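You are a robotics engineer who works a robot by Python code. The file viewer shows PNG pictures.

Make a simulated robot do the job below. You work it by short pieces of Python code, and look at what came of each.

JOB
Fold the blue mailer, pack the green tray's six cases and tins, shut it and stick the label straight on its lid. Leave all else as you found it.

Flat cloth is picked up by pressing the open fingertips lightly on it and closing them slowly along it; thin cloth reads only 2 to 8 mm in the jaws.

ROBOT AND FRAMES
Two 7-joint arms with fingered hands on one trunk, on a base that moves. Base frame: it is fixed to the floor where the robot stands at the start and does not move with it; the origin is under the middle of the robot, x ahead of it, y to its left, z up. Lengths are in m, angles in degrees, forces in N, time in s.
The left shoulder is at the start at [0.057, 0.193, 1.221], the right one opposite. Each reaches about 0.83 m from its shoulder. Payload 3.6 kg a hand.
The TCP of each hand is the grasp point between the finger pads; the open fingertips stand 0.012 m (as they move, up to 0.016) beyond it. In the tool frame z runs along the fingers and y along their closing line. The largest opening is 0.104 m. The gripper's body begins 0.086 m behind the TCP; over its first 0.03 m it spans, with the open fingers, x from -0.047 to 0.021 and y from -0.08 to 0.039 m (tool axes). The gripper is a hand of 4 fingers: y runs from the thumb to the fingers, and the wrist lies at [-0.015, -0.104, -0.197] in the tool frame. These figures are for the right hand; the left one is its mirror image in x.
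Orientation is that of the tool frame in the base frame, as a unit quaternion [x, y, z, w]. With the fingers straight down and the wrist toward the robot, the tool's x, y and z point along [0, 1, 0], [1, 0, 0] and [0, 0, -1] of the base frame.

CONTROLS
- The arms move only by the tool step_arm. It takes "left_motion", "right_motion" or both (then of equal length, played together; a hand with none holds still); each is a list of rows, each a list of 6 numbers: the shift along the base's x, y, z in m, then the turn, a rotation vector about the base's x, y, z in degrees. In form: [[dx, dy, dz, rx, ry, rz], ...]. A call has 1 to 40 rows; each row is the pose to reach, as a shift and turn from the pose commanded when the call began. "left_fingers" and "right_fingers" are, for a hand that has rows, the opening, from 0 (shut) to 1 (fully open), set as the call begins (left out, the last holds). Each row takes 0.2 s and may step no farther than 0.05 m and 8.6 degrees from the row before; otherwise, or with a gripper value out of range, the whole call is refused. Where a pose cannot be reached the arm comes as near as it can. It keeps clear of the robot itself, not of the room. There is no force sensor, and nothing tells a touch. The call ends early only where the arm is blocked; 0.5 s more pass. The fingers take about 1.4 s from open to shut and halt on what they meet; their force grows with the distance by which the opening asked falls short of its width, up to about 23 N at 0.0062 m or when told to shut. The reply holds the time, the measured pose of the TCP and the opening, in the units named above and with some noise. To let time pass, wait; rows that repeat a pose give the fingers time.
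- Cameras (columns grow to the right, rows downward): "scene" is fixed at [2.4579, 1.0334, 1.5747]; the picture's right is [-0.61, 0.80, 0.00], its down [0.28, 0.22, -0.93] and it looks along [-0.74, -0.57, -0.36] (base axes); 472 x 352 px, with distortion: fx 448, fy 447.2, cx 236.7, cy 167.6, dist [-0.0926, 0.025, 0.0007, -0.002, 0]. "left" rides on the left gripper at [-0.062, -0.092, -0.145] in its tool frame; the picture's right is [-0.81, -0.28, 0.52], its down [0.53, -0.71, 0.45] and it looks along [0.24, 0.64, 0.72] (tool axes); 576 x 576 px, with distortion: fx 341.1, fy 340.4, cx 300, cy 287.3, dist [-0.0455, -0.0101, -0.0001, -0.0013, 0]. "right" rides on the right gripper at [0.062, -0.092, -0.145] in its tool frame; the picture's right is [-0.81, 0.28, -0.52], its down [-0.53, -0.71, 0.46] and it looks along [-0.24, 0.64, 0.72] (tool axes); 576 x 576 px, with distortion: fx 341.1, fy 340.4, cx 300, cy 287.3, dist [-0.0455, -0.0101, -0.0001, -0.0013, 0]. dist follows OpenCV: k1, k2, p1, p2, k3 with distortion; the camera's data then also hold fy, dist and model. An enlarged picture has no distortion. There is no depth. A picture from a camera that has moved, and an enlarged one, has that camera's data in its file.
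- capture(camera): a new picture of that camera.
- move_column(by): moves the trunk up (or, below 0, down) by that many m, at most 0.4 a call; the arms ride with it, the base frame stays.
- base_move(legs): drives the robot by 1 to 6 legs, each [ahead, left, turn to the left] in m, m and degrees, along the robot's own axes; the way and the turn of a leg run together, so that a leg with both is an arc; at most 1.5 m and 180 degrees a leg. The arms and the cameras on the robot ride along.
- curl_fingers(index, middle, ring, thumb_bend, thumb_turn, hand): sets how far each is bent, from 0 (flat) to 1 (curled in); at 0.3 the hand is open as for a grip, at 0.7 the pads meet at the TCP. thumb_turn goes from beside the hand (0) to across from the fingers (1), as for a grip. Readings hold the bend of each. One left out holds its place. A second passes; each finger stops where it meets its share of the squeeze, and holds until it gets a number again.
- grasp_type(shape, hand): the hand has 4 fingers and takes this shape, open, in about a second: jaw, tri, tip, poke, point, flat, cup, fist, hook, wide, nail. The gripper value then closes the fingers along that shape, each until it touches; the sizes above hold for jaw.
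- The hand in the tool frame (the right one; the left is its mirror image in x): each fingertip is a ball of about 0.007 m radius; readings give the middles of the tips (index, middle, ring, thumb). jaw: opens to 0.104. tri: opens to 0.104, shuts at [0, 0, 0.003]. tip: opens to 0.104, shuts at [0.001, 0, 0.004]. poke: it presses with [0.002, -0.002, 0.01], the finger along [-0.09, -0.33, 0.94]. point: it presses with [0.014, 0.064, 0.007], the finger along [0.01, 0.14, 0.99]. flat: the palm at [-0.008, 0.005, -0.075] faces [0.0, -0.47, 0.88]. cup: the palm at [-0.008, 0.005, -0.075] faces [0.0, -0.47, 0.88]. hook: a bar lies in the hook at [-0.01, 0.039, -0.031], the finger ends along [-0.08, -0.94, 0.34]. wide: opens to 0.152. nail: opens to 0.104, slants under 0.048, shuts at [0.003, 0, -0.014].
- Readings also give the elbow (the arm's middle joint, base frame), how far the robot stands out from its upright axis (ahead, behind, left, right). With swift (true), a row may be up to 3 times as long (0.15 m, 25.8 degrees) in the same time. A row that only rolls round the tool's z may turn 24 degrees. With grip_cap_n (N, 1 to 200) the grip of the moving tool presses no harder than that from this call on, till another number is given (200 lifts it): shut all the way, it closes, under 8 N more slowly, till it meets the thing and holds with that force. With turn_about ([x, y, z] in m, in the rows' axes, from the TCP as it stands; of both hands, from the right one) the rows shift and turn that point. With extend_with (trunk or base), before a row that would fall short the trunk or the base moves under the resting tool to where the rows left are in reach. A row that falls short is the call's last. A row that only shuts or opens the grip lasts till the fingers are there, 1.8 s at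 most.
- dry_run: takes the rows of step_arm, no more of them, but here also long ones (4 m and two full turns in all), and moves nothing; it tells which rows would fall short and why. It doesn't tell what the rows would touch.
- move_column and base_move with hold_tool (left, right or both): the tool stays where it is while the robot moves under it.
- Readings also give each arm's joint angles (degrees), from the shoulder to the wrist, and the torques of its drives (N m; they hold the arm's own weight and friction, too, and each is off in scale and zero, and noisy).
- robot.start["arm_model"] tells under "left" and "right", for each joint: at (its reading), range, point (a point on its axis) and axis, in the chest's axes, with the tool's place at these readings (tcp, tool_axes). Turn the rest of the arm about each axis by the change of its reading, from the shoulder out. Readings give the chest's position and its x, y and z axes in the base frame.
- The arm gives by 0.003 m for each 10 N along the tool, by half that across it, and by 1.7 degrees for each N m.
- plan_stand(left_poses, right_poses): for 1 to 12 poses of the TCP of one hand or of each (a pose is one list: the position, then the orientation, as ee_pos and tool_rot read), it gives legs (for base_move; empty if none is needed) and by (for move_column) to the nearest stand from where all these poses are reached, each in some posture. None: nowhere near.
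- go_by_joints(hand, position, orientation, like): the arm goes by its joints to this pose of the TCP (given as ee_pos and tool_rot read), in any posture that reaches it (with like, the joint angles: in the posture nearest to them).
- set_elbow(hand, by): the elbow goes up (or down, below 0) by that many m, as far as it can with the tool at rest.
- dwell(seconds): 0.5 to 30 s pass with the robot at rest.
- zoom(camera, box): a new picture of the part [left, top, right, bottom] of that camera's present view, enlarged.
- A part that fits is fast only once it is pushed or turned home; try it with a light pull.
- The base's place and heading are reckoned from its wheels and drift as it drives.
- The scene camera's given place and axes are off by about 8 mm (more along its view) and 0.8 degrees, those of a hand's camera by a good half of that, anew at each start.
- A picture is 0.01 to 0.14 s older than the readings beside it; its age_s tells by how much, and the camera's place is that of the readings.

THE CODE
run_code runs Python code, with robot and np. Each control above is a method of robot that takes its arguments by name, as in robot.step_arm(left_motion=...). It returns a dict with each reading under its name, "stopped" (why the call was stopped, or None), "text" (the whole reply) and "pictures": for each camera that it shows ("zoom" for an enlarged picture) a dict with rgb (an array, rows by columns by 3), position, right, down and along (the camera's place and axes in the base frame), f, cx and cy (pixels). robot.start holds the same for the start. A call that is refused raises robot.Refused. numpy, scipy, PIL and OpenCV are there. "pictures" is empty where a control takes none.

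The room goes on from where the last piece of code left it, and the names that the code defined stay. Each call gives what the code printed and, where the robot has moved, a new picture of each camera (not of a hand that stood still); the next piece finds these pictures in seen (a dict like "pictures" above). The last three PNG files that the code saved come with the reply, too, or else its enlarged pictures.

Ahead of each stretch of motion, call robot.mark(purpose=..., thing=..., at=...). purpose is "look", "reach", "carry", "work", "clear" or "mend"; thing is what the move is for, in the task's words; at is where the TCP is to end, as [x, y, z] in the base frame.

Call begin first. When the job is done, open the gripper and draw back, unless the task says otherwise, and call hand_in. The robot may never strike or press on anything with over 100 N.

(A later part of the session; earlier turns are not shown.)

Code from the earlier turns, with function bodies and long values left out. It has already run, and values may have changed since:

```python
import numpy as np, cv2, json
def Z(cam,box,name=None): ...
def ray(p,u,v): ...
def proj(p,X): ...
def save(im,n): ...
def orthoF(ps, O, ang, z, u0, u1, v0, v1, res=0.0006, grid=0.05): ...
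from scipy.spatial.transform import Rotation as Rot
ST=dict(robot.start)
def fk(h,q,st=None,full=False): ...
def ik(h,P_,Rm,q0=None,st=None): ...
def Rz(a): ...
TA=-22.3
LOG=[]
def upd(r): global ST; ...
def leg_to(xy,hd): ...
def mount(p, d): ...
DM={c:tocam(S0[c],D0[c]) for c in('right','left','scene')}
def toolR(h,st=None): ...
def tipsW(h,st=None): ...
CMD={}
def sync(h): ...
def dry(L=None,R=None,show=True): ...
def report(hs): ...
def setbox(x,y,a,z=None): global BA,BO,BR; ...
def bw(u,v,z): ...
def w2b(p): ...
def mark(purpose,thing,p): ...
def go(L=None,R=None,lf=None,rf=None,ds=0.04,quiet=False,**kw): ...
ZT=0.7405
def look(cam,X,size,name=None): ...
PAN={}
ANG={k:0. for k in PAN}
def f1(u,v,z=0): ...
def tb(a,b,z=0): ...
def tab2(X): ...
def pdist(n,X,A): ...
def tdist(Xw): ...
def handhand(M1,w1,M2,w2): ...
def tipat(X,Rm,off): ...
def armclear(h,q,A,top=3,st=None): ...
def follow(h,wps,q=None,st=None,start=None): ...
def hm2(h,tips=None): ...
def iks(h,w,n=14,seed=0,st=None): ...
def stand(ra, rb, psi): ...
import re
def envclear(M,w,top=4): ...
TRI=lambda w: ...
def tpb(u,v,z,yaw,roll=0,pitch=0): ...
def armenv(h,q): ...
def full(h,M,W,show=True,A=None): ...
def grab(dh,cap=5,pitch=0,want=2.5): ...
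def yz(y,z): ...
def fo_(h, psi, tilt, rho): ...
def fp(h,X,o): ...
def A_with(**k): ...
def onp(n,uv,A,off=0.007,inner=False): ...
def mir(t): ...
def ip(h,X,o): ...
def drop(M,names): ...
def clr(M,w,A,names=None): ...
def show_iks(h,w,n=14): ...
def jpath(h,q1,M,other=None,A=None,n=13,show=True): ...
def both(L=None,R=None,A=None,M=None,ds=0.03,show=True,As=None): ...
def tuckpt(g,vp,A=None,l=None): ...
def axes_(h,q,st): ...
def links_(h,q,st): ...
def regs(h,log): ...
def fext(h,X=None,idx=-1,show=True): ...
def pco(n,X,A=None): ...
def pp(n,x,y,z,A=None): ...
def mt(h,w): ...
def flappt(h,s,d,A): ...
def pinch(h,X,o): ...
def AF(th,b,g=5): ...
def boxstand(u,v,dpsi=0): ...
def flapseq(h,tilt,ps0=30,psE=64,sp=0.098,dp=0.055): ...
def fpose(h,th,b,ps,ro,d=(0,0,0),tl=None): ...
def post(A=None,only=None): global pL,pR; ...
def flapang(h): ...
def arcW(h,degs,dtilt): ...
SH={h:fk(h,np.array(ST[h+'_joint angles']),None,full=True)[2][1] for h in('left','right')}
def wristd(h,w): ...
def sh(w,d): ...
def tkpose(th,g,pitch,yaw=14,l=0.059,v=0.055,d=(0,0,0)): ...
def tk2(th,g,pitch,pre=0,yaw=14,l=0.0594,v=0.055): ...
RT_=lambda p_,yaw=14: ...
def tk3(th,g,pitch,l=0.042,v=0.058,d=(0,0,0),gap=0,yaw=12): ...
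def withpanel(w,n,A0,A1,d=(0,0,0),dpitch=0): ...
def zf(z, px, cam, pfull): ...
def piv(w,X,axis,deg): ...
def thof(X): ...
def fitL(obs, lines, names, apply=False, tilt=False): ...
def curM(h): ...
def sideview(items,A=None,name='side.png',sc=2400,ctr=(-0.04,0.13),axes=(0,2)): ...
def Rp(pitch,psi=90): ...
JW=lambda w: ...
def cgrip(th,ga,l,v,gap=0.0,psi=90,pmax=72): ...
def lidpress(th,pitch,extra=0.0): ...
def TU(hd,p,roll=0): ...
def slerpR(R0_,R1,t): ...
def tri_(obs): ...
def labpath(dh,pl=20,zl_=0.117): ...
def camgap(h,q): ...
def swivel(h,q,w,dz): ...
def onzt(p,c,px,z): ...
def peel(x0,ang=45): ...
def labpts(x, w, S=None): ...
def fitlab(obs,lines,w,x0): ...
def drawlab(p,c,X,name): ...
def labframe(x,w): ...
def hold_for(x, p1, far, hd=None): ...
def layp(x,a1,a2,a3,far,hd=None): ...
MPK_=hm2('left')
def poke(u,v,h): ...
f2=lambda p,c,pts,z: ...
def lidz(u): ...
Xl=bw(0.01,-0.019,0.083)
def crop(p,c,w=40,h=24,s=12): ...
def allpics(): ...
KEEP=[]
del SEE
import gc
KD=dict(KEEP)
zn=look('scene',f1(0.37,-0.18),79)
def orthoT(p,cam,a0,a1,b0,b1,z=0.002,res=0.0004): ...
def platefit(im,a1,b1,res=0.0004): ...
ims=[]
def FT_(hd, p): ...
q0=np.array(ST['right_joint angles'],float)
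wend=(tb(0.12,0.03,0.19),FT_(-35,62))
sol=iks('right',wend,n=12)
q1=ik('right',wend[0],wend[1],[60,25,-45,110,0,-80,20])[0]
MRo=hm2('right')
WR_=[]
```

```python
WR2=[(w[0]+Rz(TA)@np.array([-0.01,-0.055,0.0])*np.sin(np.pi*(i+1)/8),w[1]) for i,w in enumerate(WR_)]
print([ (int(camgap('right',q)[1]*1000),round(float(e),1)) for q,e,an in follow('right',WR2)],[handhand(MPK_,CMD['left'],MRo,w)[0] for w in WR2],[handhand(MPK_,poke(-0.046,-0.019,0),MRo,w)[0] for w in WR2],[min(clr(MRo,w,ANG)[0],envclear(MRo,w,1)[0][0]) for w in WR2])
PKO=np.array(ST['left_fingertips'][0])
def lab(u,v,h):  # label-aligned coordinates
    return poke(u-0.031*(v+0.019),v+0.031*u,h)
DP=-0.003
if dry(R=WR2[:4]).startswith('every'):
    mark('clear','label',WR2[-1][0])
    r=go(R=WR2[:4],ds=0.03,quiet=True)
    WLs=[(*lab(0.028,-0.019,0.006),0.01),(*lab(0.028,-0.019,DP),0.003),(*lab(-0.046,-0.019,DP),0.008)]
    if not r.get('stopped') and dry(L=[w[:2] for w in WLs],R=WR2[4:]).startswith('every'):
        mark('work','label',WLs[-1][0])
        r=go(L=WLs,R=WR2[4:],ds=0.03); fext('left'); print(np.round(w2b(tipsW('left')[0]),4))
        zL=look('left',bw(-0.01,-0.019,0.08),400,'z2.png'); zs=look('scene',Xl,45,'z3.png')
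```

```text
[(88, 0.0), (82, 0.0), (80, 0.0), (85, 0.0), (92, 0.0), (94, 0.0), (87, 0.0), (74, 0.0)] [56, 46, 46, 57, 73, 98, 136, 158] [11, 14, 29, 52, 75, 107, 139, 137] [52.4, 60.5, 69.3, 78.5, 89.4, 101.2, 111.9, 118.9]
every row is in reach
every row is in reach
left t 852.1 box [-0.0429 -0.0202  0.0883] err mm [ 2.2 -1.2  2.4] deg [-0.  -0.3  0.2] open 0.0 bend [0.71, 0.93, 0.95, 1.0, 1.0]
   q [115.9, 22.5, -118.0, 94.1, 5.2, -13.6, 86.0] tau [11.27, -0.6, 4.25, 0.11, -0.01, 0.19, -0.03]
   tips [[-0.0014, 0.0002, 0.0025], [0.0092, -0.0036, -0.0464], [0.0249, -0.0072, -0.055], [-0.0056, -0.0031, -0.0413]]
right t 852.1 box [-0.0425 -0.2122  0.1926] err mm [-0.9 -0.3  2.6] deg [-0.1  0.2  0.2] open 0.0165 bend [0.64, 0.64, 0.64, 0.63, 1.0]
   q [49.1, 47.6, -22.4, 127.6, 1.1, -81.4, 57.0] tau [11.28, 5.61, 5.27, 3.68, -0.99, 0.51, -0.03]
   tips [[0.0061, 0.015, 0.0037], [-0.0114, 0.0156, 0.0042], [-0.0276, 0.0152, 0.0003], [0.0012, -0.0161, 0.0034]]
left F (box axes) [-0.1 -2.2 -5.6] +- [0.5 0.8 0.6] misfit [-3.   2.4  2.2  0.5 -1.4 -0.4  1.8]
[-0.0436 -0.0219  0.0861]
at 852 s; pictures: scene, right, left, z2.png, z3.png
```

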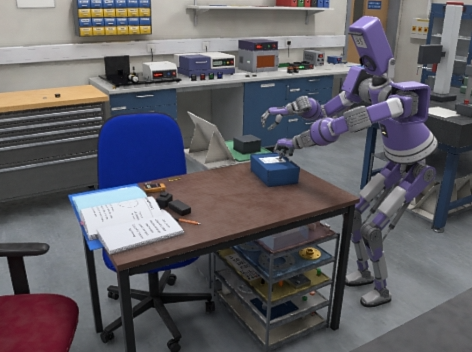

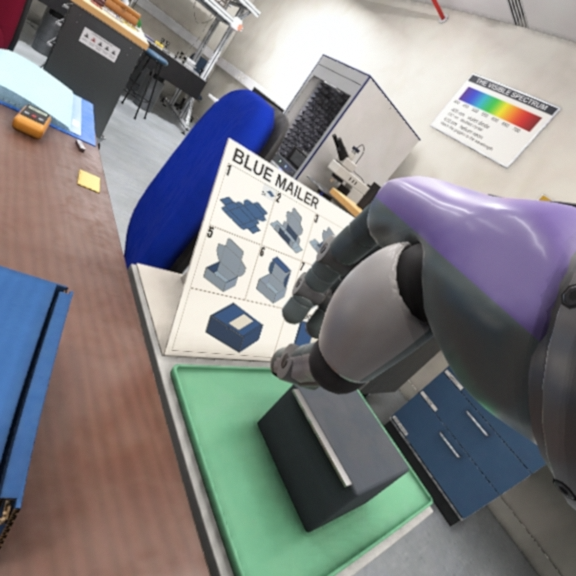

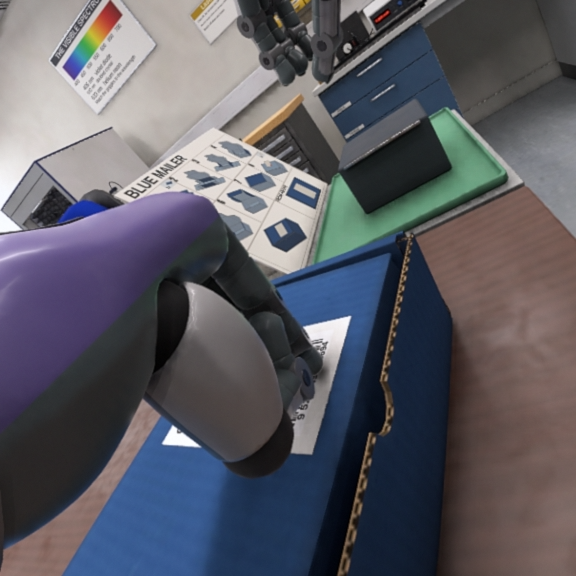

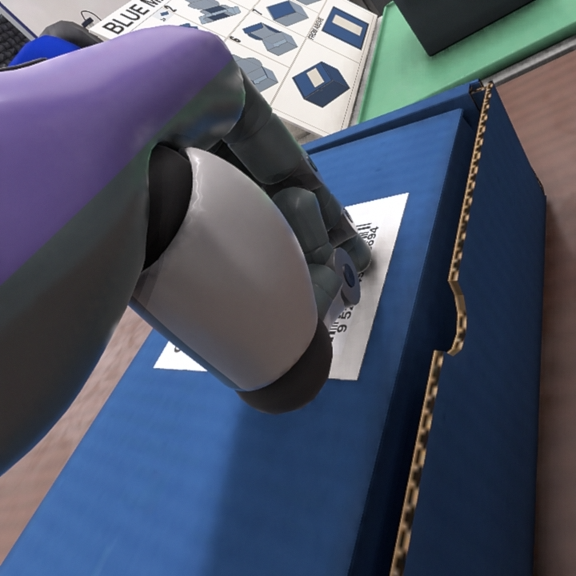

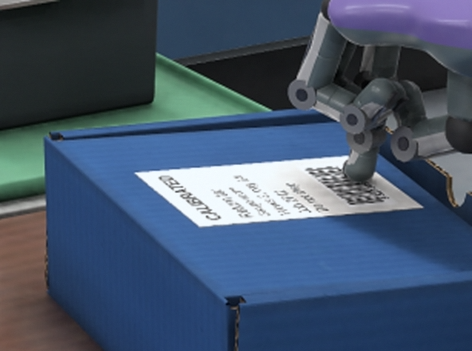

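```python
WLs=[(*lab(-0.047,-0.048,DP),0.008),(*lab(0.052,-0.048,DP),0.009),(*lab(0.052,0.011,DP),0.009),(*lab(-0.047,0.011,DP),0.009),(*lab(-0.047,-0.008,DP),0.008)]
if dry(L=[w[:2] for w in WLs]).startswith('every'):
    mark('work','label',WLs[-1][0])
    r=go(L=WLs[:3]); fext('left'); print(np.round(w2b(tipsW('left')[0]),4))
    zs1=look('scene',Xl,45,'z1.png')
    if not r.get('stopped'):
        r=go(L=WLs[3:]); fext('left'); print(np.round(w2b(tipsW('left')[0]),4))
    zs=look('scene',Xl,45,'z3.png')
```

```text
every row is in reach
left t 857.2 box [0.0521 0.0129 0.0912] err mm [ 0.2 -1.1  1.4] deg [-0.1 -0.2 -0.2] open 0.0 bend [0.72, 0.93, 0.95, 1.0, 1.0]
   q [117.3, 17.9, -122.1, 69.7, 11.3, 8.1, 84.1] tau [14.31, 1.63, 4.63, -1.76, -0.19, -0.2, -0.12]
   tips [[-0.0028, -0.0026, 0.0021], [0.0092, -0.0036, -0.0464], [0.0249, -0.0072, -0.055], [-0.0055, -0.0033, -0.0414]]
left F (box axes) [ 0.7  1.1 -3.2] +- [0.4 0.6 0.5] misfit [-1.3  1.  -0.5 -1.4  3.7 -0.6  2.4]
[0.0489 0.013  0.0883]
left t 860.7 box [-0.0478 -0.0079  0.0893] err mm [-1.3  0.2  3.4] deg [-0.  -0.3 -0.2] open 0.0 bend [0.72, 0.93, 0.95, 1.0, 1.0]
   q [116.2, 25.0, -117.9, 96.5, 6.0, -13.6, 84.3] tau [11.21, -1.33, 4.95, 0.5, -0.16, 0.11, -0.02]
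   tips [[-0.0028, -0.0041, 0.0006], [0.0092, -0.0036, -0.0464], [0.0249, -0.0072, -0.055], [-0.0066, -0.0035, -0.0413]]
left F (box axes) [ 1.4 -5.1 -6.4] +- [0.5 0.8 0.6] misfit [-2.6  2.2  2.1 -1.7  0.2  0.4  1.8]
[-0.0519 -0.006   0.0872]
at 861 s; pictures: scene, left, z1.png, z3.png
```

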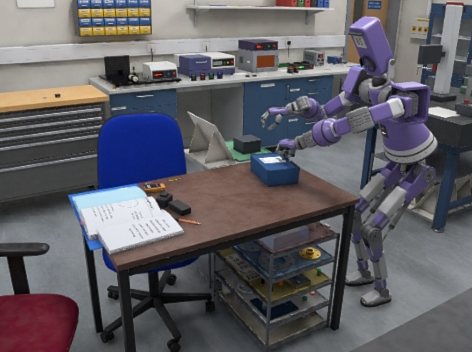

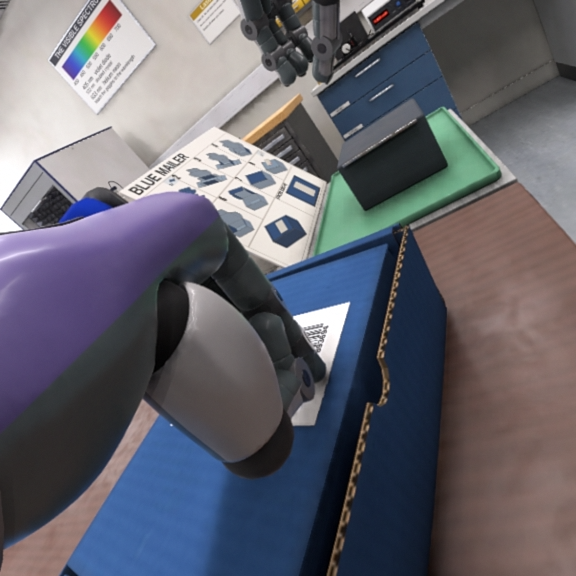

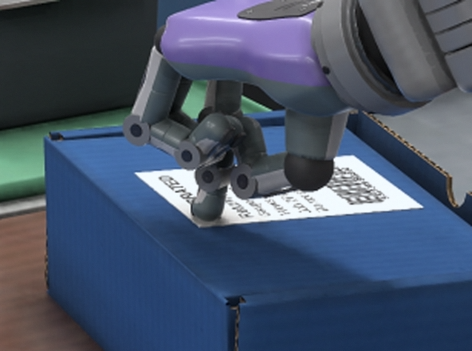

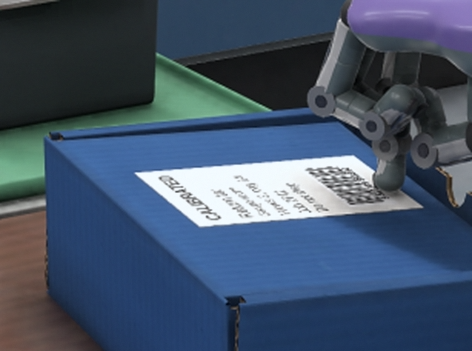

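```python
PKO=np.array(ST['left_fingertips'][0]); DP=-0.0035
WLs=[(*lab(-0.018,-0.03,DP),0.01),(*lab(0.018,-0.049,DP),0.01),(*lab(0.053,-0.049,DP),0.008),(*lab(0.053,-0.019,DP),0.008)]
WL2=[(*lab(0.053,0.012,DP),0.008),(*lab(0.015,0.012,DP),0.008)]
if dry(L=[w[:2] for w in WLs+WL2]).startswith('every'):
    mark('work','label',WL2[-1][0])
    r=go(L=WLs+WL2); fext('left'); print(np.round(w2b(tipsW('left')[0]),4))
    zs=look('scene',Xl,45,'z3.png')
```

```text
every row is in reach
left t 866.8 box [0.0194 0.0101 0.0912] err mm [ 1.2 -0.5  4.8] deg [-0.2 -0.3  0. ] open 0.0 bend [0.74, 0.93, 0.95, 1.0, 1.0]
   q [117.7, 21.9, -120.1, 80.6, 11.4, 0.2, 81.6] tau [9.53, -0.99, 2.28, 0.55, -0.04, 0.41, 0.01]
   tips [[-0.0042, -0.0082, -0.0002], [0.0092, -0.0036, -0.0464], [0.0249, -0.0072, -0.055], [-0.0066, -0.0035, -0.0413]]
left F (box axes) [-1.9 -2.2 -9.7] +- [0.5 0.7 0.5] misfit [-2.1  1.8  2.4  0.2  0.9 -0.3 -0.1]
[0.0121 0.0149 0.0883]
at 867 s; pictures: scene, left, z3.png
```

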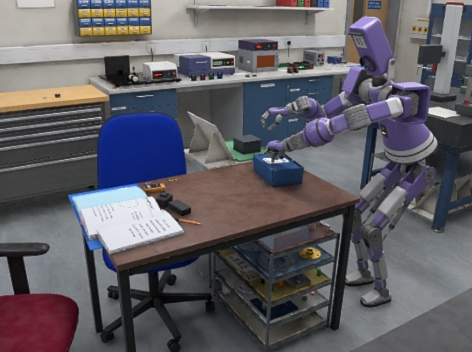

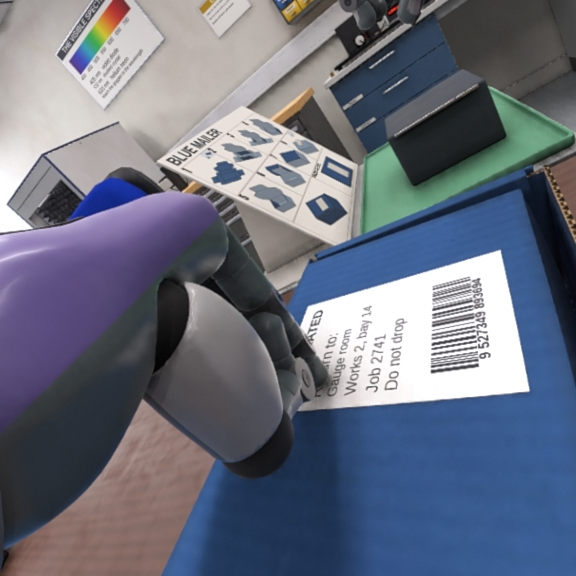

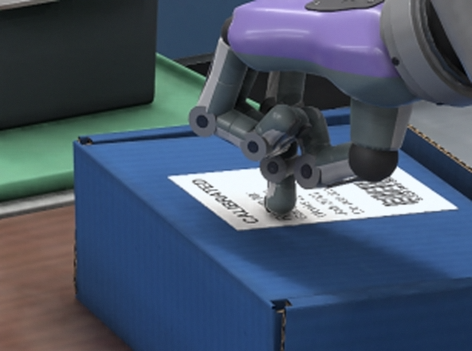

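```python
c=CMD['left']; wa=sh(c,(0,0.002,0.025)); wb=(bw(-0.01,0.15,0.22),c[1])
def campic(h,w):
    p0=robot.capture(camera=h)['pictures'][h]; w0=(np.array(ST[h+'_ee_pos']),toolR(h)); D=w[1]@w0[1].T
    q=dict(mount(p0,DM[h])); q['position']=w[0]+D@(q['position']-w0[0])
    for k in('right','down','along'): q[k]=D@q[k]
    return q
cor=np.array([bw(u-0.02,v,0.082) for u,v in((0.085,0.12),(0.085,-0.12),(-0.087,-0.12),(-0.087,0.12))])
for w in(wb,(bw(0.03,0.17,0.24),c[1]),(bw(0.0,0.2,0.24),Rot.from_rotvec(c[1][:,0]*np.radians(0)).as_matrix()@fo_('left',30,80,90))): print(np.round(proj(campic('left',w),cor)).tolist(),round(wristd('left',w),3))
```

```text
[[343.0, 437.0], [388.0, 262.0], [536.0, 216.0], [586.0, 441.0]] 0.42
[[399.0, 428.0], [424.0, 255.0], [580.0, 207.0], [659.0, 421.0]] 0.459
[[359.0, 360.0], [386.0, 202.0], [527.0, 159.0], [566.0, 352.0]] 0.44
at 867 s; pictures: none, as the robot has not moved
```

```python
wb=(bw(-0.015,0.19,0.235),fo_('left',30,78,90))
if dry(L=[wa,wb]).startswith('every'):
    mark('clear','label',wb[0])
    r=go(L=[(*wa,0.012),(*wb,0.035)])
    zL=Z('left',[330,150,576,396],'z1.png'); zs=look('scene',bw(-0.02,0,0.05),75,'z3.png')
```

```text
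every row is in reach
left t 869.9 box [-0.0146  0.1909  0.236 ] err mm [0.4 0.9 1. ] deg [-0.1 -0.2 -0.2] open 0.0 bend [0.71, 0.93, 0.95, 1.0, 1.0]
   q [159.6, 40.2, -147.4, 102.1, -12.2, 17.4, 118.3] tau [12.51, -4.04, 5.81, -3.14, 0.24, -0.46, 0.07]
   tips [[-0.0035, 0.0011, 0.0028], [0.0092, -0.0036, -0.0464], [0.0249, -0.0072, -0.055], [-0.0066, -0.0035, -0.0413]]
at 870 s; pictures: scene, left, z1.png, z3.png
```

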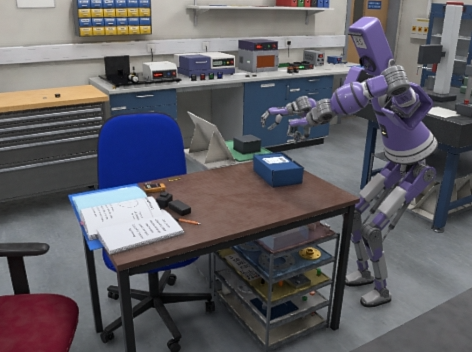

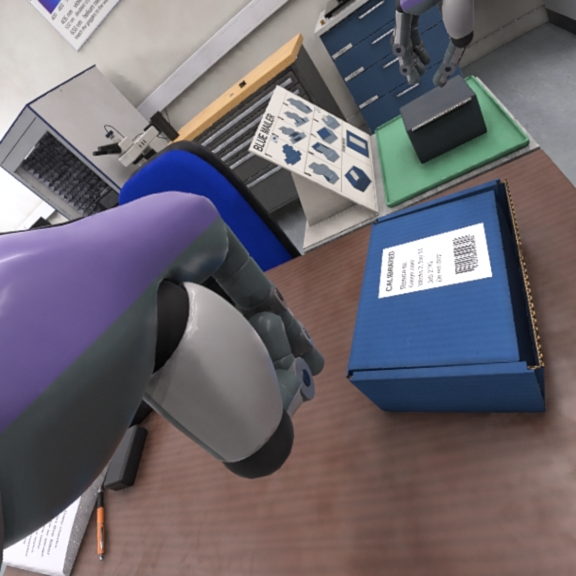

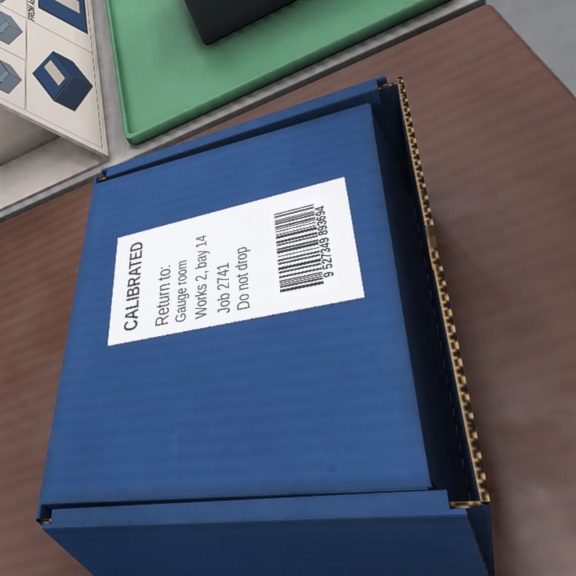

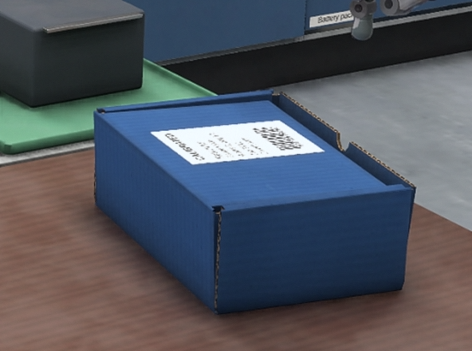

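```python
lc=np.float32([(95,184),(367,104),(428,488),(42,505)]); Hh=cv2.getPerspectiveTransform(lc,np.float32([(0.07475,-0.1075),(-0.07475,-0.1075),(-0.07475,0.1075),(0.07475,0.1075)]))
Lq=cv2.perspectiveTransform(np.float32([[(117,237),(344,177),(364,297),(108,346)]]),Hh)[0]; print(np.round(Lq,4),Lq.mean(0))
for a,b in((1,0),(2,3)): d=Lq[b]-Lq[a]; print('long side',round(float(np.degrees(np.arctan2(d[1],d[0]))),1),round(float(np.linalg.norm(d)),4))
for a,b in((0,3),(1,2)): d=Lq[b]-Lq[a]; print('short side',round(float(np.degrees(np.arctan2(d[1],d[0]))-90),1),round(float(np.linalg.norm(d)),4))
Pc=np.array([w2b(onzt(zL,'left',px,z)) for px,z in zip(lc,(0.0835,0.0775,0.0775,0.0835))]); print(np.round(Pc,4))
d=(Pc[0]-Pc[1])+(Pc[3]-Pc[2]); dyaw=np.degrees(np.arctan2(d[1],d[0])); ctr=Pc.mean(0); setbox(*bw(ctr[0]-0.0075,ctr[1],0)[:2],BA+dyaw); print(np.round(tab2(BO),4),round(BA-TA,1))
# legs and what stands under the table
zs=Z('scene',[250,150,450,300],'z3.png')
print([(round(l['chest position'][2],3),round(float((np.array(l['chest position'][:2])-l['robot x, y, heading'][:2])@[np.cos(np.radians(l['robot x, y, heading'][2])),np.sin(np.radians(l['robot x, y, heading'][2]))]),3),l['trunk travel left (down, up)']) for l in (LOG[0],LOG[len(LOG)//3],LOG[-40],LOG[-1]) if 'chest position' in l and 'robot x, y, heading' in l])
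```

```text
[[ 0.0551 -0.0554]
 [-0.0606 -0.0579]
 [-0.0627  0.0184]
 [ 0.0521  0.022 ]] [-0.004  -0.0182]
long side 1.3 0.1157
long side 1.8 0.1149
short side 2.2 0.0774
short side 1.6 0.0763
[[ 0.069  -0.0994  0.0835]
 [-0.0794 -0.1053  0.0775]
 [-0.0861  0.1106  0.0775]
 [ 0.0621  0.1165  0.0835]]
[0.1877 0.2383 0.    ] -9.0
[(1.229, 0.035, [-0.45, 0.086]), (1.128, 0.058, [-0.35, 0.186]), (1.082, 0.068, [-0.3, 0.236]), (1.156, 0.056, [-0.38, 0.156])]
at 870 s; pictures: z3.png
```

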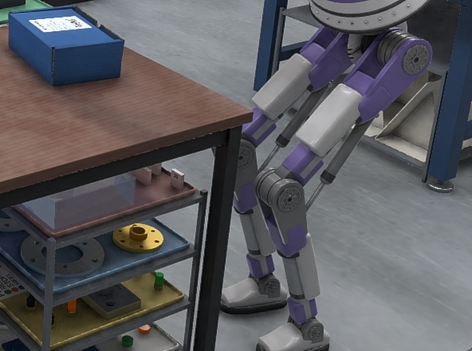

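```python
x_,y_,hd_=ST['robot x, y, heading']; Rb=Rz(hd_); Ob=np.array([x_,y_,0])
def onlat(px,lat):
    o,d=ray(mount(zs,DM['scene']),*px); o=Rb.T@(o-Ob); d=Rb.T@d; t=(lat-o[1])/d[1]; return np.round((o+d*t),3).tolist()
def onfloor(px):
    o,d=ray(mount(zs,DM['scene']),*px); X=o-d*o[2]/d[2]; return X
print('toes',[np.round(Rb.T@(onfloor(p)-Ob),3).tolist() for p in((220,308),(285,305),(330,345))])
for lat in(0.09,0.12,0.16): print(lat,'knee axis',onlat((289,197),lat),'knee front',onlat((257,185),lat),'thigh front',onlat((300,135),lat),'hip',onlat((412,57),lat),'ankle',onlat((311,330),lat))
for lat in(-0.12,): print(lat,'knee',onlat((240,160),lat),'ankle',onlat((268,285),lat),'hip',onlat((335,45),lat))
zs2=Z('scene',[190,190,406,351],'z3.png')
pf_=lambda px,z=0:np.round(tab2((lambda o,d:o+d*(z-o[2])/d[2])(*ray(mount(zs2,DM['scene']),*px)))[:2],3).tolist()
```

```text
toes [[0.086, -0.086, 0.0], [-0.085, -0.057, 0.0], [-0.104, 0.116, 0.0]]
0.09 knee axis [0.053, 0.09, 0.419] knee front [0.14, 0.09, 0.462] thigh front [0.048, 0.09, 0.576] hip [-0.211, 0.09, 0.74] ankle [-0.063, 0.09, 0.033]
0.12 knee axis [0.074, 0.12, 0.439] knee front [0.16, 0.12, 0.481] thigh front [0.069, 0.12, 0.593] hip [-0.185, 0.12, 0.754] ankle [-0.04, 0.12, 0.059]
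0.16 knee axis [0.102, 0.16, 0.465] knee front [0.186, 0.16, 0.506] thigh front [0.097, 0.16, 0.615] hip [-0.151, 0.16, 0.773] ankle [-0.009, 0.16, 0.094]
-0.12 knee [0.06, -0.12, 0.408] ankle [-0.07, -0.12, 0.021] hip [-0.162, -0.12, 0.693]
at 870 s; pictures: z3.png
```

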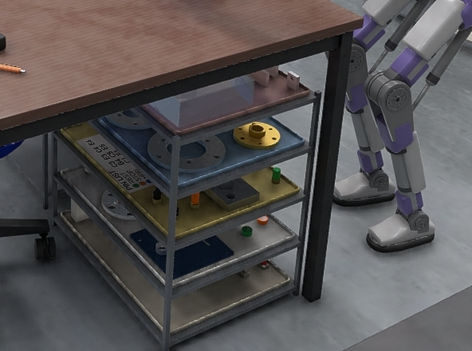

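```python
print('table leg',pf_((312,300)),'rack post',pf_((298,293)),'rack far post',pf_((52,232)))
for l in LOG:
    if l.get('right_shape')=='point' or l.get('left_shape')=='point': h_='right' if l.get('right_shape')=='point' else 'left'; print(h_,l[h_+'_fingertips'],l[h_+'_bend']); break
PTT=np.array([[0.014,0.063,0.0],[-0.009,-0.003,-0.046],[-0.025,-0.007,-0.055],[0.018,0.034,-0.0273]]); MPT=hm2('right',PTT)
def ptp(a,b,z,hd=-22,p=72): return tipat(tb(a,b,z),FT_(hd,p),PTT[0])
for ra,rb,ps in((-0.265,0.265,50),(-0.27,0.25,55),(-0.27,0.28,45)):
    st_=stand(ra,rb,ps); q=np.array(ST['right_joint angles'],float); hold=ptp(0.44,0.085,0.15)
    q=follow('right',[ptp(0.3,0.08,0.19,-28,66),hold])[-1][0]; out=[np.round(q).astype(int).tolist()]
    for t in np.linspace(0,1,6)[1:]: q,e,an=ik('right',hold[0],hold[1],q,stand(-0.344+(ra+0.344)*t,0.449+(rb-0.449)*t,-14.8+(ps+14.8)*t))
    out.append(np.round(q).astype(int).tolist())
    for w in(ptp(0.55,0.05,0.09),ptp(0.652,0.004,0.03),ptp(0.652,0.004,0.008),ptp(0.66,0.055,0.008)):
        q,e,an=ik('right',w[0],w[1],q,st_); P_=fk('right',q,st_,full=True)[2]
        Xa=np.r_[P_[3]+(P_[5]-P_[3])*np.linspace(0,1,10)[:,None]]; ea=envclear((['a%d'%i for i in range(10)],Xa,np.full(10,0.06)),(np.zeros(3),np.eye(3)),1)[0]
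        out.append((np.round(q).astype(int).tolist(),round(float(e),1),round(float(np.linalg.norm(P_[5]-P_[1])),3),armclear('right',q,ANG,1,st=st_)[0][0][0],ea[0],envclear(MPT,w,1)[0][0]))
    print(ra,rb,ps); [print('   ',o) for o in out]
w=ptp(0.652,0.004,0.008); X=np.array([tab2(x) for x in MPT[1]@w[1].T+w[0]]); i=np.argsort(X[:,2]-MPT[2])[:6]; print([(MPT[0][k],np.round(X[k],3).tolist(),round(float(X[k,2]-MPT[2][k]),4)) for k in i])
```

```text
table leg [0.037, 0.617] rack post [0.05, 0.582] rack far post [0.463, 0.091]
right [[0.0138, 0.0675, -0.003], [-0.0096, -0.0071, -0.0524], [-0.0251, -0.0103, -0.0591], [0.0257, 0.0383, -0.0253]] [0.25, 0.97, 0.97, 0.0, 0.31]
-0.265 0.265 50
    [89, 11, -38, 50, 9, -50, 36]
    [-3, 33, 48, 126, 5, -83, 54]
    ([9, 42, 41, 94, 5, -63, 52], 0.0, 0.453, 82, 75, 65)
    ([37, 51, 27, 44, 6, -35, 42], 0.0, 0.578, 70, 24, 51)
    ([41, 50, 25, 37, 3, -29, 42], 0.0, 0.588, 60, 28, 58)
    ([47, 47, 22, 39, -5, -34, 48], 0.0, 0.585, 51, 72, 102)
-0.27 0.25 55
    [89, 11, -38, 50, 9, -50, 36]
    [-4, 30, 53, 126, 4, -82, 52]
    ([5, 39, 48, 94, 5, -62, 51], 0.0, 0.453, 80, 75, 65)
    ([30, 52, 35, 44, 7, -34, 42], 0.0, 0.579, 71, 24, 51)
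    ([35, 51, 32, 37, 4, -29, 43], 0.0, 0.588, 61, 28, 58)
    ([41, 48, 29, 39, -4, -34, 48], 0.0, 0.585, 52, 72, 102)
-0.27 0.28 45
    [89, 11, -38, 50, 9, -50, 36]
    [1, 38, 42, 124, 5, -82, 55]
    ([15, 46, 32, 91, 5, -62, 53], 0.0, 0.463, 83, 75, 65)
    ([50, 50, 18, 37, 5, -31, 39], 0.0, 0.588, 73, 27, 51)
    ([56, 49, 16, 27, 2, -25, 39], 0.0, 0.597, 67, 31, 58)
    ([59, 45, 14, 30, -8, -29, 46], 0.0, 0.595, 60, 77, 102)
[('indexT', [0.652, 0.004, 0.008], 0.001), ('thumb5', [0.595, 0.028, 0.018], 0.0085), ('thumb6', [0.608, 0.025, 0.02], 0.0101), ('index7', [0.652, 0.003, 0.019], 0.0106), ('middle6', [0.59, 0.004, 0.02], 0.0116), ('thumb4', [0.582, 0.031, 0.02], 0.0117)]
at 870 s; pictures: none, as the robot has not moved
```

```python
PTT[0]=[0.0138,0.0675,-0.003]; PTT[3]=[0.0257,0.0383,-0.0253]; MPT=hm2('right',PTT)
def ptp(a,b,z,hd=-28,p=74): return tipat(tb(a,b,z),FT_(hd,p),PTT[0])
hold=ptp(0.42,0.095,0.16,-28,68); WR_=[ptp(0.29,0.075,0.20,-30,64),hold]
wl=(tb(0.15,0.56,0.16),FT_(-25,48))
Mx={'left':hm2('left',mir(JW(0.104))),'right':MPT}
both(L=[wl],R=WR_,M=Mx,ds=0.05)
if dry(L=[wl],R=WR_).startswith('every'):
    r=upd(robot.grasp_type(shape='point',hand='right')); r=upd(robot.grasp_type(shape='jaw',hand='left'))
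    mark('mend','brass plate',ptp(0.652,0.004,0.008)[0])
    r=go(L=[wl],R=WR_,ds=0.035); print(np.round(tab2(np.array(ST['left_elbow'])),3),np.round(tab2(np.array(ST['right_elbow'])),3),ST['stands out'])
```

```text
0 [('l', (148.7, 'stL', 'indexT'), None, 327, 322, 199, 0.0), ('r', (143.0, 'stR', 'thumb6'), None, 158, 198, 207, 0.0)] (241, 'index6', 'cam')
1 [('l', (148.1, 'stL', 'indexT'), None, 308, 323, 186, 8.1), ('r', (131.6, 'stR', 'thumb6'), None, 138, 182, 201, 0.0)] (228, 'index6', 'cam')
2 [('l', (150.4, 'stL', 'indexT'), None, 286, 329, 173, 18.8), ('r', (119.5, 'stR', 'middle7'), None, 122, 167, 196, 0.0)] (218, 'index6', 'cam')
3 [('l', (155.6, 'stL', 'indexT'), None, 266, 312, 160, 0.0), ('r', (108.5, 'stR', 'middle6'), None, 114, 153, 190, 0.0)] (213, 'index6', 'cam')
4 [('l', (163.6, 'stL', 'indexT'), None, 244, 312, 147, 0.0), ('r', (99.5, 'stR', 'middle7'), None, 101, 138, 181, 0.0)] (221, 'index7', 'cam')
5 [('l', (173.9, 'stL', 'indexT'), None, 222, 313, 135, 0.0), ('r', (96.0, 'lid', 'middle7'), None, 98, 128, 172, 0.0)] (236, 'index7', 'cam')
6 [('l', (186.2, 'owL', 'indexT'), None, 200, 315, 122, 0.0), ('r', (99.4, 'back', 'ring7'), None, 94, 121, 163, 0.0)] (258, 'index7', 'cam')
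7 [('l', (200.2, 'owL', 'indexT'), None, 180, 318, 110, 0.0), ('r', (108.6, 'back', 'ring7'), None, 90, 121, 152, 0.0)] (285, 'indexT', 'cam')
{'left': [128, 83, -145, 140, -45, -56, 117], 'right': [83, 12, -39, 63, -3, -58, 49]}
every row is in reach
left t 877.4 box [-0.0888  0.3114  0.1607] err mm [-1.2 -0.4  0.7] deg [ 0.2 -0.1 -0.2] open 0.0964 bend [0.31, 0.3, 0.3, 0.35, 0.97]
   q [9.0, 7.1, 19.5, 140.6, -139.2, 46.3, 158.1] tau [2.1, 3.28, 1.56, 5.82, 0.2, -0.83, 0.08]
   tips [[-0.0056, 0.0564, 0.0036], [0.011, 0.0583, 0.0042], [0.0285, 0.0599, 0.0005], [0.0001, -0.0588, 0.0015]]
right t 877.4 box [ 0.1904 -0.0962  0.133 ] err mm [1.1 2.  1.1] deg [-0.2  0.3  0. ] open 0.0959 bend [0.29, 1.0, 1.0, 0.99, 0.87]
   q [83.1, 11.9, -39.1, 62.1, -3.0, -58.3, 48.5] tau [20.08, -0.49, 3.91, 5.25, -0.58, 0.8, 0.01]
   tips [[0.015, 0.0617, -0.0007], [-0.0094, -0.0074, -0.0579], [-0.0252, -0.0103, -0.0634], [0.0166, 0.0317, -0.0278]]
[-0.292  0.686  0.108] [-0.078  0.133  0.241] [0.837, 0.264, 0.355, 0.315]
at 878 s; pictures: scene, right, left
```

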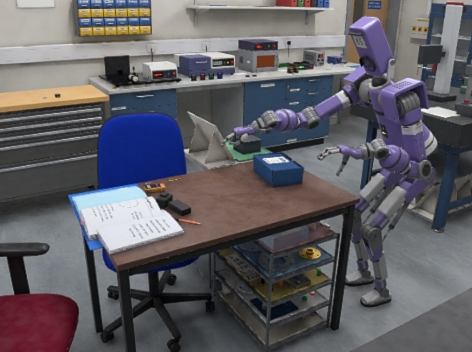

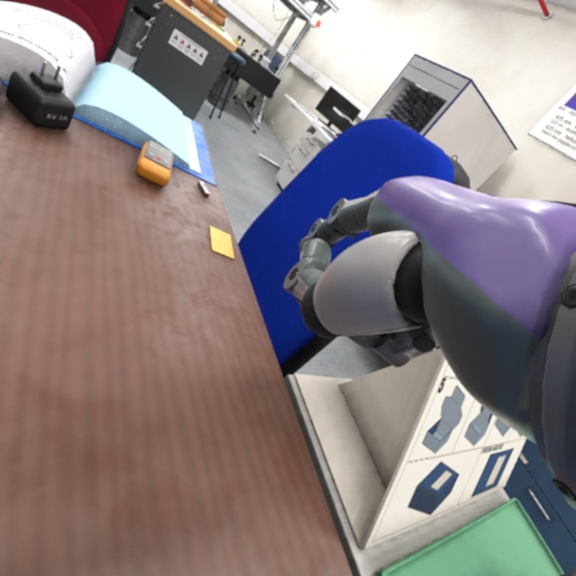

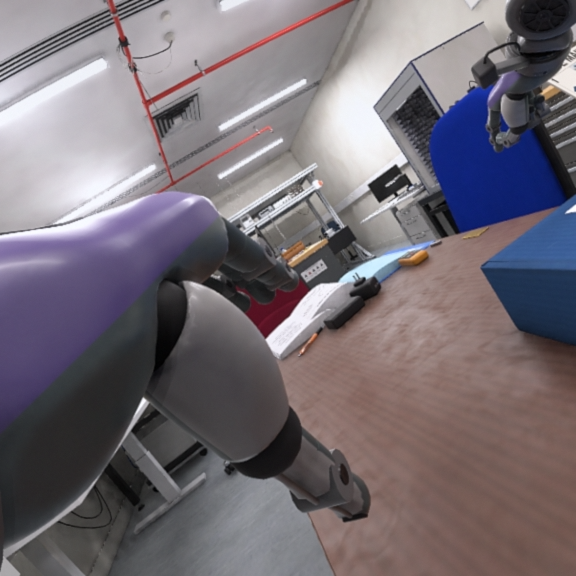

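```python
prev=None; cnt=0
for l in LOG:
    if 'robot x, y, heading' not in l or 'chest position' not in l or 'right_joint angles' not in l: continue
    if prev is not None:
        d=np.array(l['robot x, y, heading'])-prev['robot x, y, heading']
        if np.abs(d[:2]).max()>0.02 or abs(d[2])>3:
            for h in('left','right'):
                mv=np.linalg.norm(np.array(l[h+'_ee_pos'])-prev[h+'_ee_pos'])
                if mv<0.015:
                    q=np.array(prev[h+'_joint angles'],float); w=(np.array(l[h+'_ee_pos']),toolR(h,l)); A0_,A1_=np.array(prev['chest axes']),np.array(l['chest axes'])
                    for t in np.linspace(0,1,5)[1:]:
                        s_={'chest position':np.array(prev['chest position'])*(1-t)+np.array(l['chest position'])*t,'chest axes':slerpR(A0_.T,A1_.T,t).T}; q,e,an=ik(h,w[0],w[1],q,s_)
                    print(round(l['time']),h,np.round(d,2),'before',np.round(prev[h+'_joint angles']).astype(int),'pred',np.round(q).astype(int),'got',np.round(l[h+'_joint angles']).astype(int),'elbow z',round(prev[h+'_elbow'][2]-ZT,3),round(float(fk(h,q,l,full=True)[2][3][2]-ZT),3),round(l[h+'_elbow'][2]-ZT,3))
    prev=l
# worst case along the step: elbow as low as it can hang
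def worst(w,st_,q):
    q,e,an=ik('right',w[0],w[1],q,st_); P_=fk('right',q,st_,full=True)[2]; S,E,W=P_[1],P_[3],P_[5]; ax=(W-S)/np.linalg.norm(W-S); C=S+ax*((E-S)@ax); rr=np.linalg.norm(E-C)
    dn=np.array([0,0,-1.]); dn-=ax*(dn@ax); dn/=np.linalg.norm(dn); El=C+rr*dn; out=[]
    for E_ in(E,El):
        X=np.r_[E_+(W-E_)*np.linspace(0,1,10)[:,None],S+(E_-S)*np.linspace(0,1,8)[:,None]]; out.append((np.round(tab2(E_),2).tolist(),int(min((pdist(n,w2b(X),ANG)-0.062).min() for n in PAN)*1000),int((tdist(X)-0.062).min()*1000)))
    return q,out
q=np.array(ST['right_joint angles'],float)
for t in np.linspace(0,1,6):
    q,o=worst(CMD['right'],stand(-0.344+0.082*t,0.449-0.184*t,-14.8+64.8*t),q); print(round(t,1),o)
```

```text
426 left [ -0.11  -0.03 -13.2 ] before [ 12  23  18 128 -97  49 131] pred [ 13  29  39 109 -81  55 120] got [ 13  29  38 109 -80  54 120] elbow z 0.101 0.119 0.119
426 right [ -0.11  -0.03 -13.2 ] before [ 148   22 -140  109    9  -13  108] pred [ 138  -15 -141   61   15   12  116] got [ 138  -16 -143   61   20   12  113] elbow z 0.485 0.438 0.439
449 left [-0.1  -0.02 -0.2 ] before [ 48  36 -26 107 -91  73 118] pred [ 60  35 -24  83 -84  83 105] got [ 60  35 -23  84 -84  83 105] elbow z 0.137 0.161 0.158
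449 right [-0.1  -0.02 -0.2 ] before [ 104   -7 -116  122   20 -115  124] pred [ 106  -12 -111  100   22  -99  115] got [ 106  -12 -110  100   22 -100  114] elbow z 0.274 0.29 0.285
707 right [  0.16   0.34 -10.4 ] before [146  -6 -83  58  92 -67  28] pred [138  32 -76  76 104 -74  -4] got [138  32 -75  75 103 -74  -4] elbow z 0.445 0.406 0.403
0.0 [([-0.08, 0.13, 0.24], 113, 185), ([-0.08, 0.21, 0.21], 101, 161)]
0.2 [([-0.06, 0.08, 0.21], 95, 154), ([-0.06, 0.2, 0.16], 73, 113)]
0.4 [([-0.04, 0.03, 0.2], 91, 140), ([-0.05, 0.19, 0.13], 50, 80)]
0.6 [([-0.01, -0.0, 0.2], 97, 140), ([-0.04, 0.19, 0.11], 35, 57)]
0.8 [([-0.0, -0.01, 0.19], 93, 128), ([-0.03, 0.19, 0.1], 26, 44)]
1.0 [([0.0, -0.01, 0.18], 89, 121), ([-0.02, 0.2, 0.1], 21, 37)]
at 878 s; pictures: none, as the robot has not moved
```

```python
leg=leg_to(tb(-0.263,0.265),TA+50); print(np.round(leg,3))
mark('mend','brass plate',ptp(0.652,0.004,0.008)[0])
r=upd(robot.base_move(legs=[leg],hold_tool='right')); print(r['stopped'],[l for l in r['text'].split('\n') if not re.match(r'^(time|left_|right_|trunk travel|stands out|chest |left joints allow|right joints allow)',l)])
sync('left'); sync('right'); report(['right']); print(np.round(tab2(np.r_[ST['robot x, y, heading'][:2],ZT]),3),round(ST['robot x, y, heading'][2]-TA,1),np.round(tab2(np.array(ST['right_elbow'])),3))
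zp=look('right',tb(0.66,0.05,0.002),90,'z1.png'); zs2=Z('scene',[190,130,440,316],'z3.png')
```

```text
[ 0.023 -0.211 64.8  ]
None ['robot x, y, heading: [0.2951, 0.1425, 26.5]']
right t 887.8 box [ 0.1826 -0.1038  0.1337] err mm [0. 0. 0.] deg [0. 0. 0.] open 0.0959 bend [0.29, 1.0, 1.0, 0.99, 0.87]
   q [-15.5, 44.8, 40.2, 131.5, -0.3, -90.6, 79.3] tau [0.22, 7.29, 6.1, 3.36, -1.0, 0.32, 0.0]
   tips [[0.015, 0.0617, -0.0007], [-0.0094, -0.0074, -0.0579], [-0.0252, -0.0103, -0.0634], [0.0166, 0.0317, -0.0278]]
[-0.268  0.277  0.   ] 48.8 [ 0.015 -0.047  0.241]
at 890 s; pictures: scene, right, left, z1.png, z3.png
```

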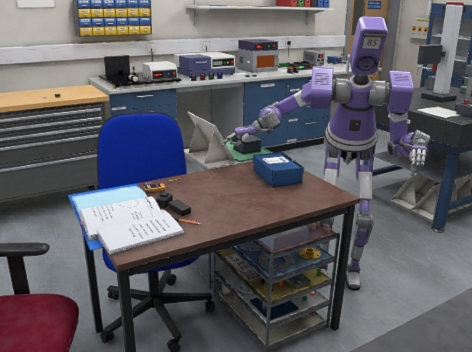

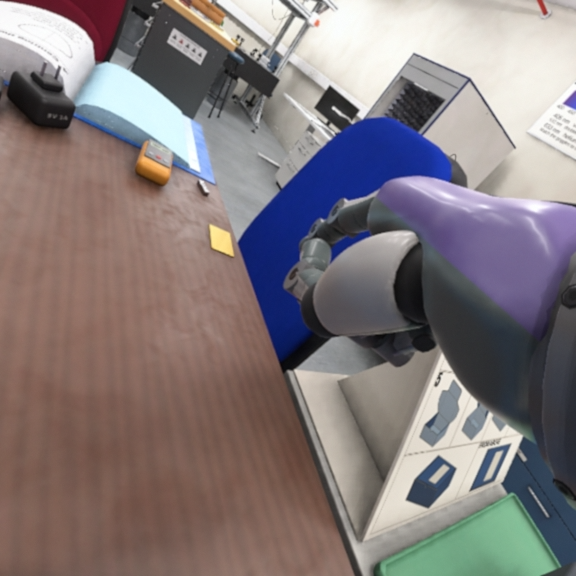

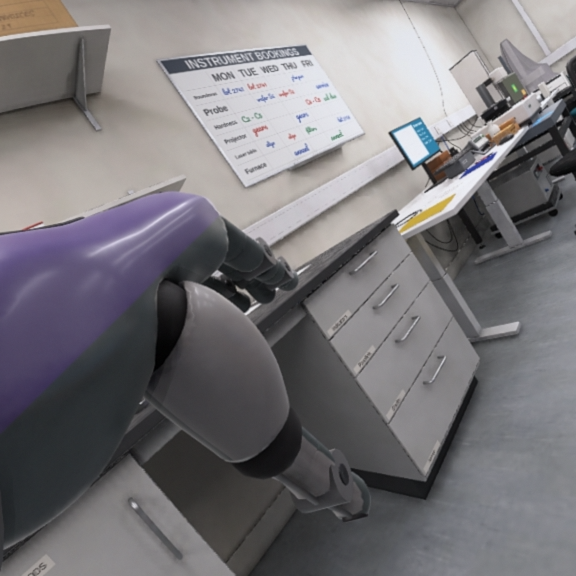

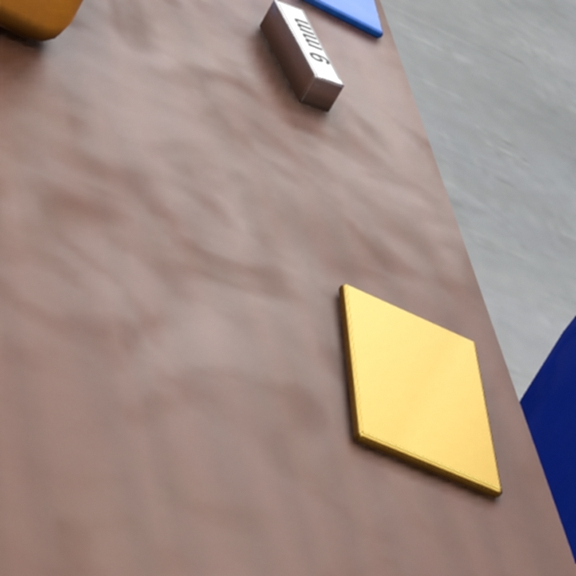

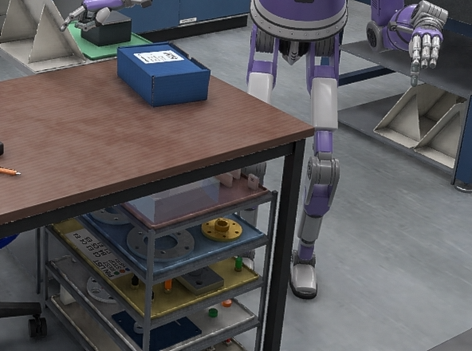

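```python
def rectof(P_):
    P_=np.array(P_); d=(P_[0]-P_[3])+(P_[1]-P_[2]); e=(P_[0]-P_[1])+(P_[3]-P_[2]); return np.round(P_.mean(0),4).tolist(),round(float(np.degrees(np.arctan2(d[1],d[0]))),1),round(float(np.degrees(np.arctan2(e[1],e[0]))-90),1),np.round([np.linalg.norm(d)/2,np.linalg.norm(e)/2],4).tolist()
ft=lambda p,c,pts,z:[tab2(onzt(p,c,px,z))[:2] for px in pts]
PP=ft(zp,'right',((343,285),(473,340),(502,490),(357,435)),0.002); print(np.round(PP,4).tolist(),rectof(PP))
print('table edge',np.round(ft(zp,'right',((382,5),(575,560)),0.0),4).tolist())
for h in('left','right'): SH[h]=fk(h,np.array(ST[h+'_joint angles']),None,full=True)[2][1]
print(np.round(tab2(SH['right']),3))
PTT=np.array(ST['right_fingertips']); MPT=hm2('right',PTT); q=np.array(ST['right_joint angles'],float)
WS_=[ptp(0.53,0.065,0.11,-28,71),ptp(0.62,0.02,0.05),ptp(0.648,0.0,0.028),ptp(0.648,0.0,0.007),ptp(0.655,0.056,0.007)]
for (q,e,an),w in zip(follow('right',WS_),WS_):
    P_=fk('right',q,None,full=True)[2]; X=np.array([tab2(x) for x in MPT[1]@w[1].T+w[0]]); k=np.argsort(X[:,2]-MPT[2])[1]
    print(np.round(q).astype(int),round(float(e),1),round(wristd('right',w),3),armclear('right',q,ANG,1)[0][0][0],armenv('right',q),envclear(MPT,w,1)[0],MPT[0][k],round(float(X[k,2]-MPT[2][k]),4),np.round(tab2(P_[3]),2))
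dry(R=WS_)
```

```text
[[0.6714, 0.0355], [0.6693, 0.0018], [0.6105, 0.008], [0.6126, 0.0427]] ([0.641, 0.022], -6.5, -3.5, [0.0591, 0.0343])
table edge [[0.8435, -0.0085], [0.5961, -0.0083]]
[-0.073  0.205  0.407]
[ -3  56  32 100   7 -72  77] 0.0 0.432 110 (111, 'easel', 'arm8') (89, 'easel', 'palm') thumb5 0.108 [ 0.08 -0.02  0.26]
[ 24  60  12  61  13 -49  68] 0.0 0.547 96 (43, 'easel', 'arm7') (65, 'easel', 'wrist') thumb5 0.0513 [0.14 0.03 0.25]
[ 41  58   4  40  12 -38  59] 0.0 0.585 88 (35, 'easel', 'arm7') (65, 'easel', 'wrist') thumb5 0.0293 [0.17 0.08 0.25]
[ 47  56   2  32   9 -32  59] 0.0 0.594 76 (41, 'easel', 'arm7') (71, 'easel', 'wrist') thumb5 0.0083 [0.17 0.09 0.25]
[ 52  52  -1  35   2 -39  64] 0.0 0.59 69 (86, 'easel', 'arm6') (120, 'easel', 'wrist') thumb5 0.0083 [0.18 0.12 0.24]
every row is in reach
at 892 s; pictures: scene
```

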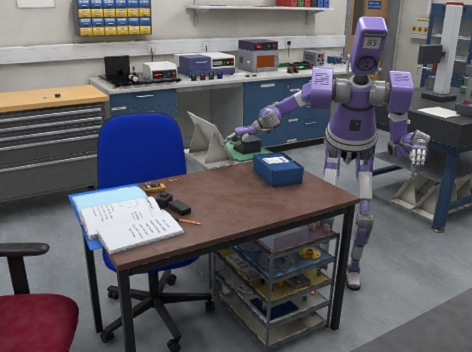

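```python
def simpush(pose,path,c=0.034,hw=0.0172,rb=0.005):
    x,y,ph=pose[0],pose[1],np.radians(pose[2]); P_=np.array(path,float)
    for A_,B_ in zip(P_[:-1],P_[1:]):
        n=int(np.linalg.norm(B_-A_)/0.0002)+1; dv=(B_-A_)/n
        for k in range(n):
            F_=A_+dv*k; R2=np.array([[np.cos(ph),-np.sin(ph)],[np.sin(ph),np.cos(ph)]]); p=R2.T@(F_-[x,y]); v=R2.T@dv
            if p[1]+rb<-hw: continue
            px,py=p[0],-hw; D=c*c+px*px+py*py; om=(px*v[1]-py*v[0])/D; vc=np.array([v[0]+om*py,v[1]-om*px]); d=R2@vc; x+=d[0]; y+=d[1]; ph+=om
    return round(x,4),round(y,4),round(float(np.degrees(ph)),1)
for c_ in(0.034,0.025,0.019): print(c_,[simpush((0.641,0.022,-5),[(0.639+e,-0.004),(0.639+e+0.017,0.052)],c_) for e in(0.006,0.009,0.012)])
WS_=[ptp(0.53,0.065,0.11,-27,70),ptp(0.62,0.02,0.05,-26,72),ptp(0.648,-0.004,0.025,-25,72)]
if dry(R=WS_+[ptp(0.648,-0.004,0.006,-25,72),ptp(0.667,0.053,0.006,-17,70)]).startswith('every'):
    mark('mend','brass plate',ptp(0.648,-0.004,0.007,-25,72)[0])
    r=go(R=[(*WS_[0],0.035),(*WS_[1],0.025),(*WS_[2],0.014)]); F0R=fext('right'); print(np.round(tab2(tipsW('right')[0]),4),np.round(tab2(np.array(ST['right_elbow'])),3))
    zp=look('right',tb(0.645,0.02,0.004),170,'z1.png'); zs=look('scene',tb(0.645,0.04,0.02),45,'z3.png')
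```

```text
0.034 [(np.float64(0.6496), np.float64(0.0708), 21.3), (np.float64(0.6486), np.float64(0.0686), 26.8), (np.float64(0.6482), np.float64(0.0658), 31.4)]
0.025 [(np.float64(0.6455), np.float64(0.0669), 39.6), (np.float64(0.6451), np.float64(0.0632), 47.0), (np.float64(0.6457), np.float64(0.0593), 52.0)]
0.019 [(np.float64(0.6419), np.float64(0.0613), 61.6), (np.float64(0.643), np.float64(0.0565), 68.9), (np.float64(0.645), np.float64(0.0526), 72.9)]
every row is in reach
right t 897.2 box [ 0.4319 -0.1675  0.005 ] err mm [-0.5 -2.  -0.3] deg [0.3 0.3 0.1] open 0.0959 bend [0.29, 1.0, 1.0, 0.99, 0.87]
   q [37.9, 59.2, 2.9, 39.4, 13.7, -32.0, 60.4] tau [6.6, 16.31, 3.92, 3.06, -0.55, 0.47, 0.06]
   tips [[0.015, 0.0617, -0.0007], [-0.0094, -0.0074, -0.0579], [-0.0252, -0.0103, -0.0634], [0.0166, 0.0317, -0.0278]]
right F (box axes) [-1.2 -0.2  0.9] +- [2.2 0.3 1.2] misfit [ 2.4 -0.2  0.7 -0.7  0.7 -0.4 -0.5]
[ 0.6473 -0.006   0.0244] [0.162 0.068 0.253]
at 901 s; pictures: scene, right, z1.png, z3.png
```

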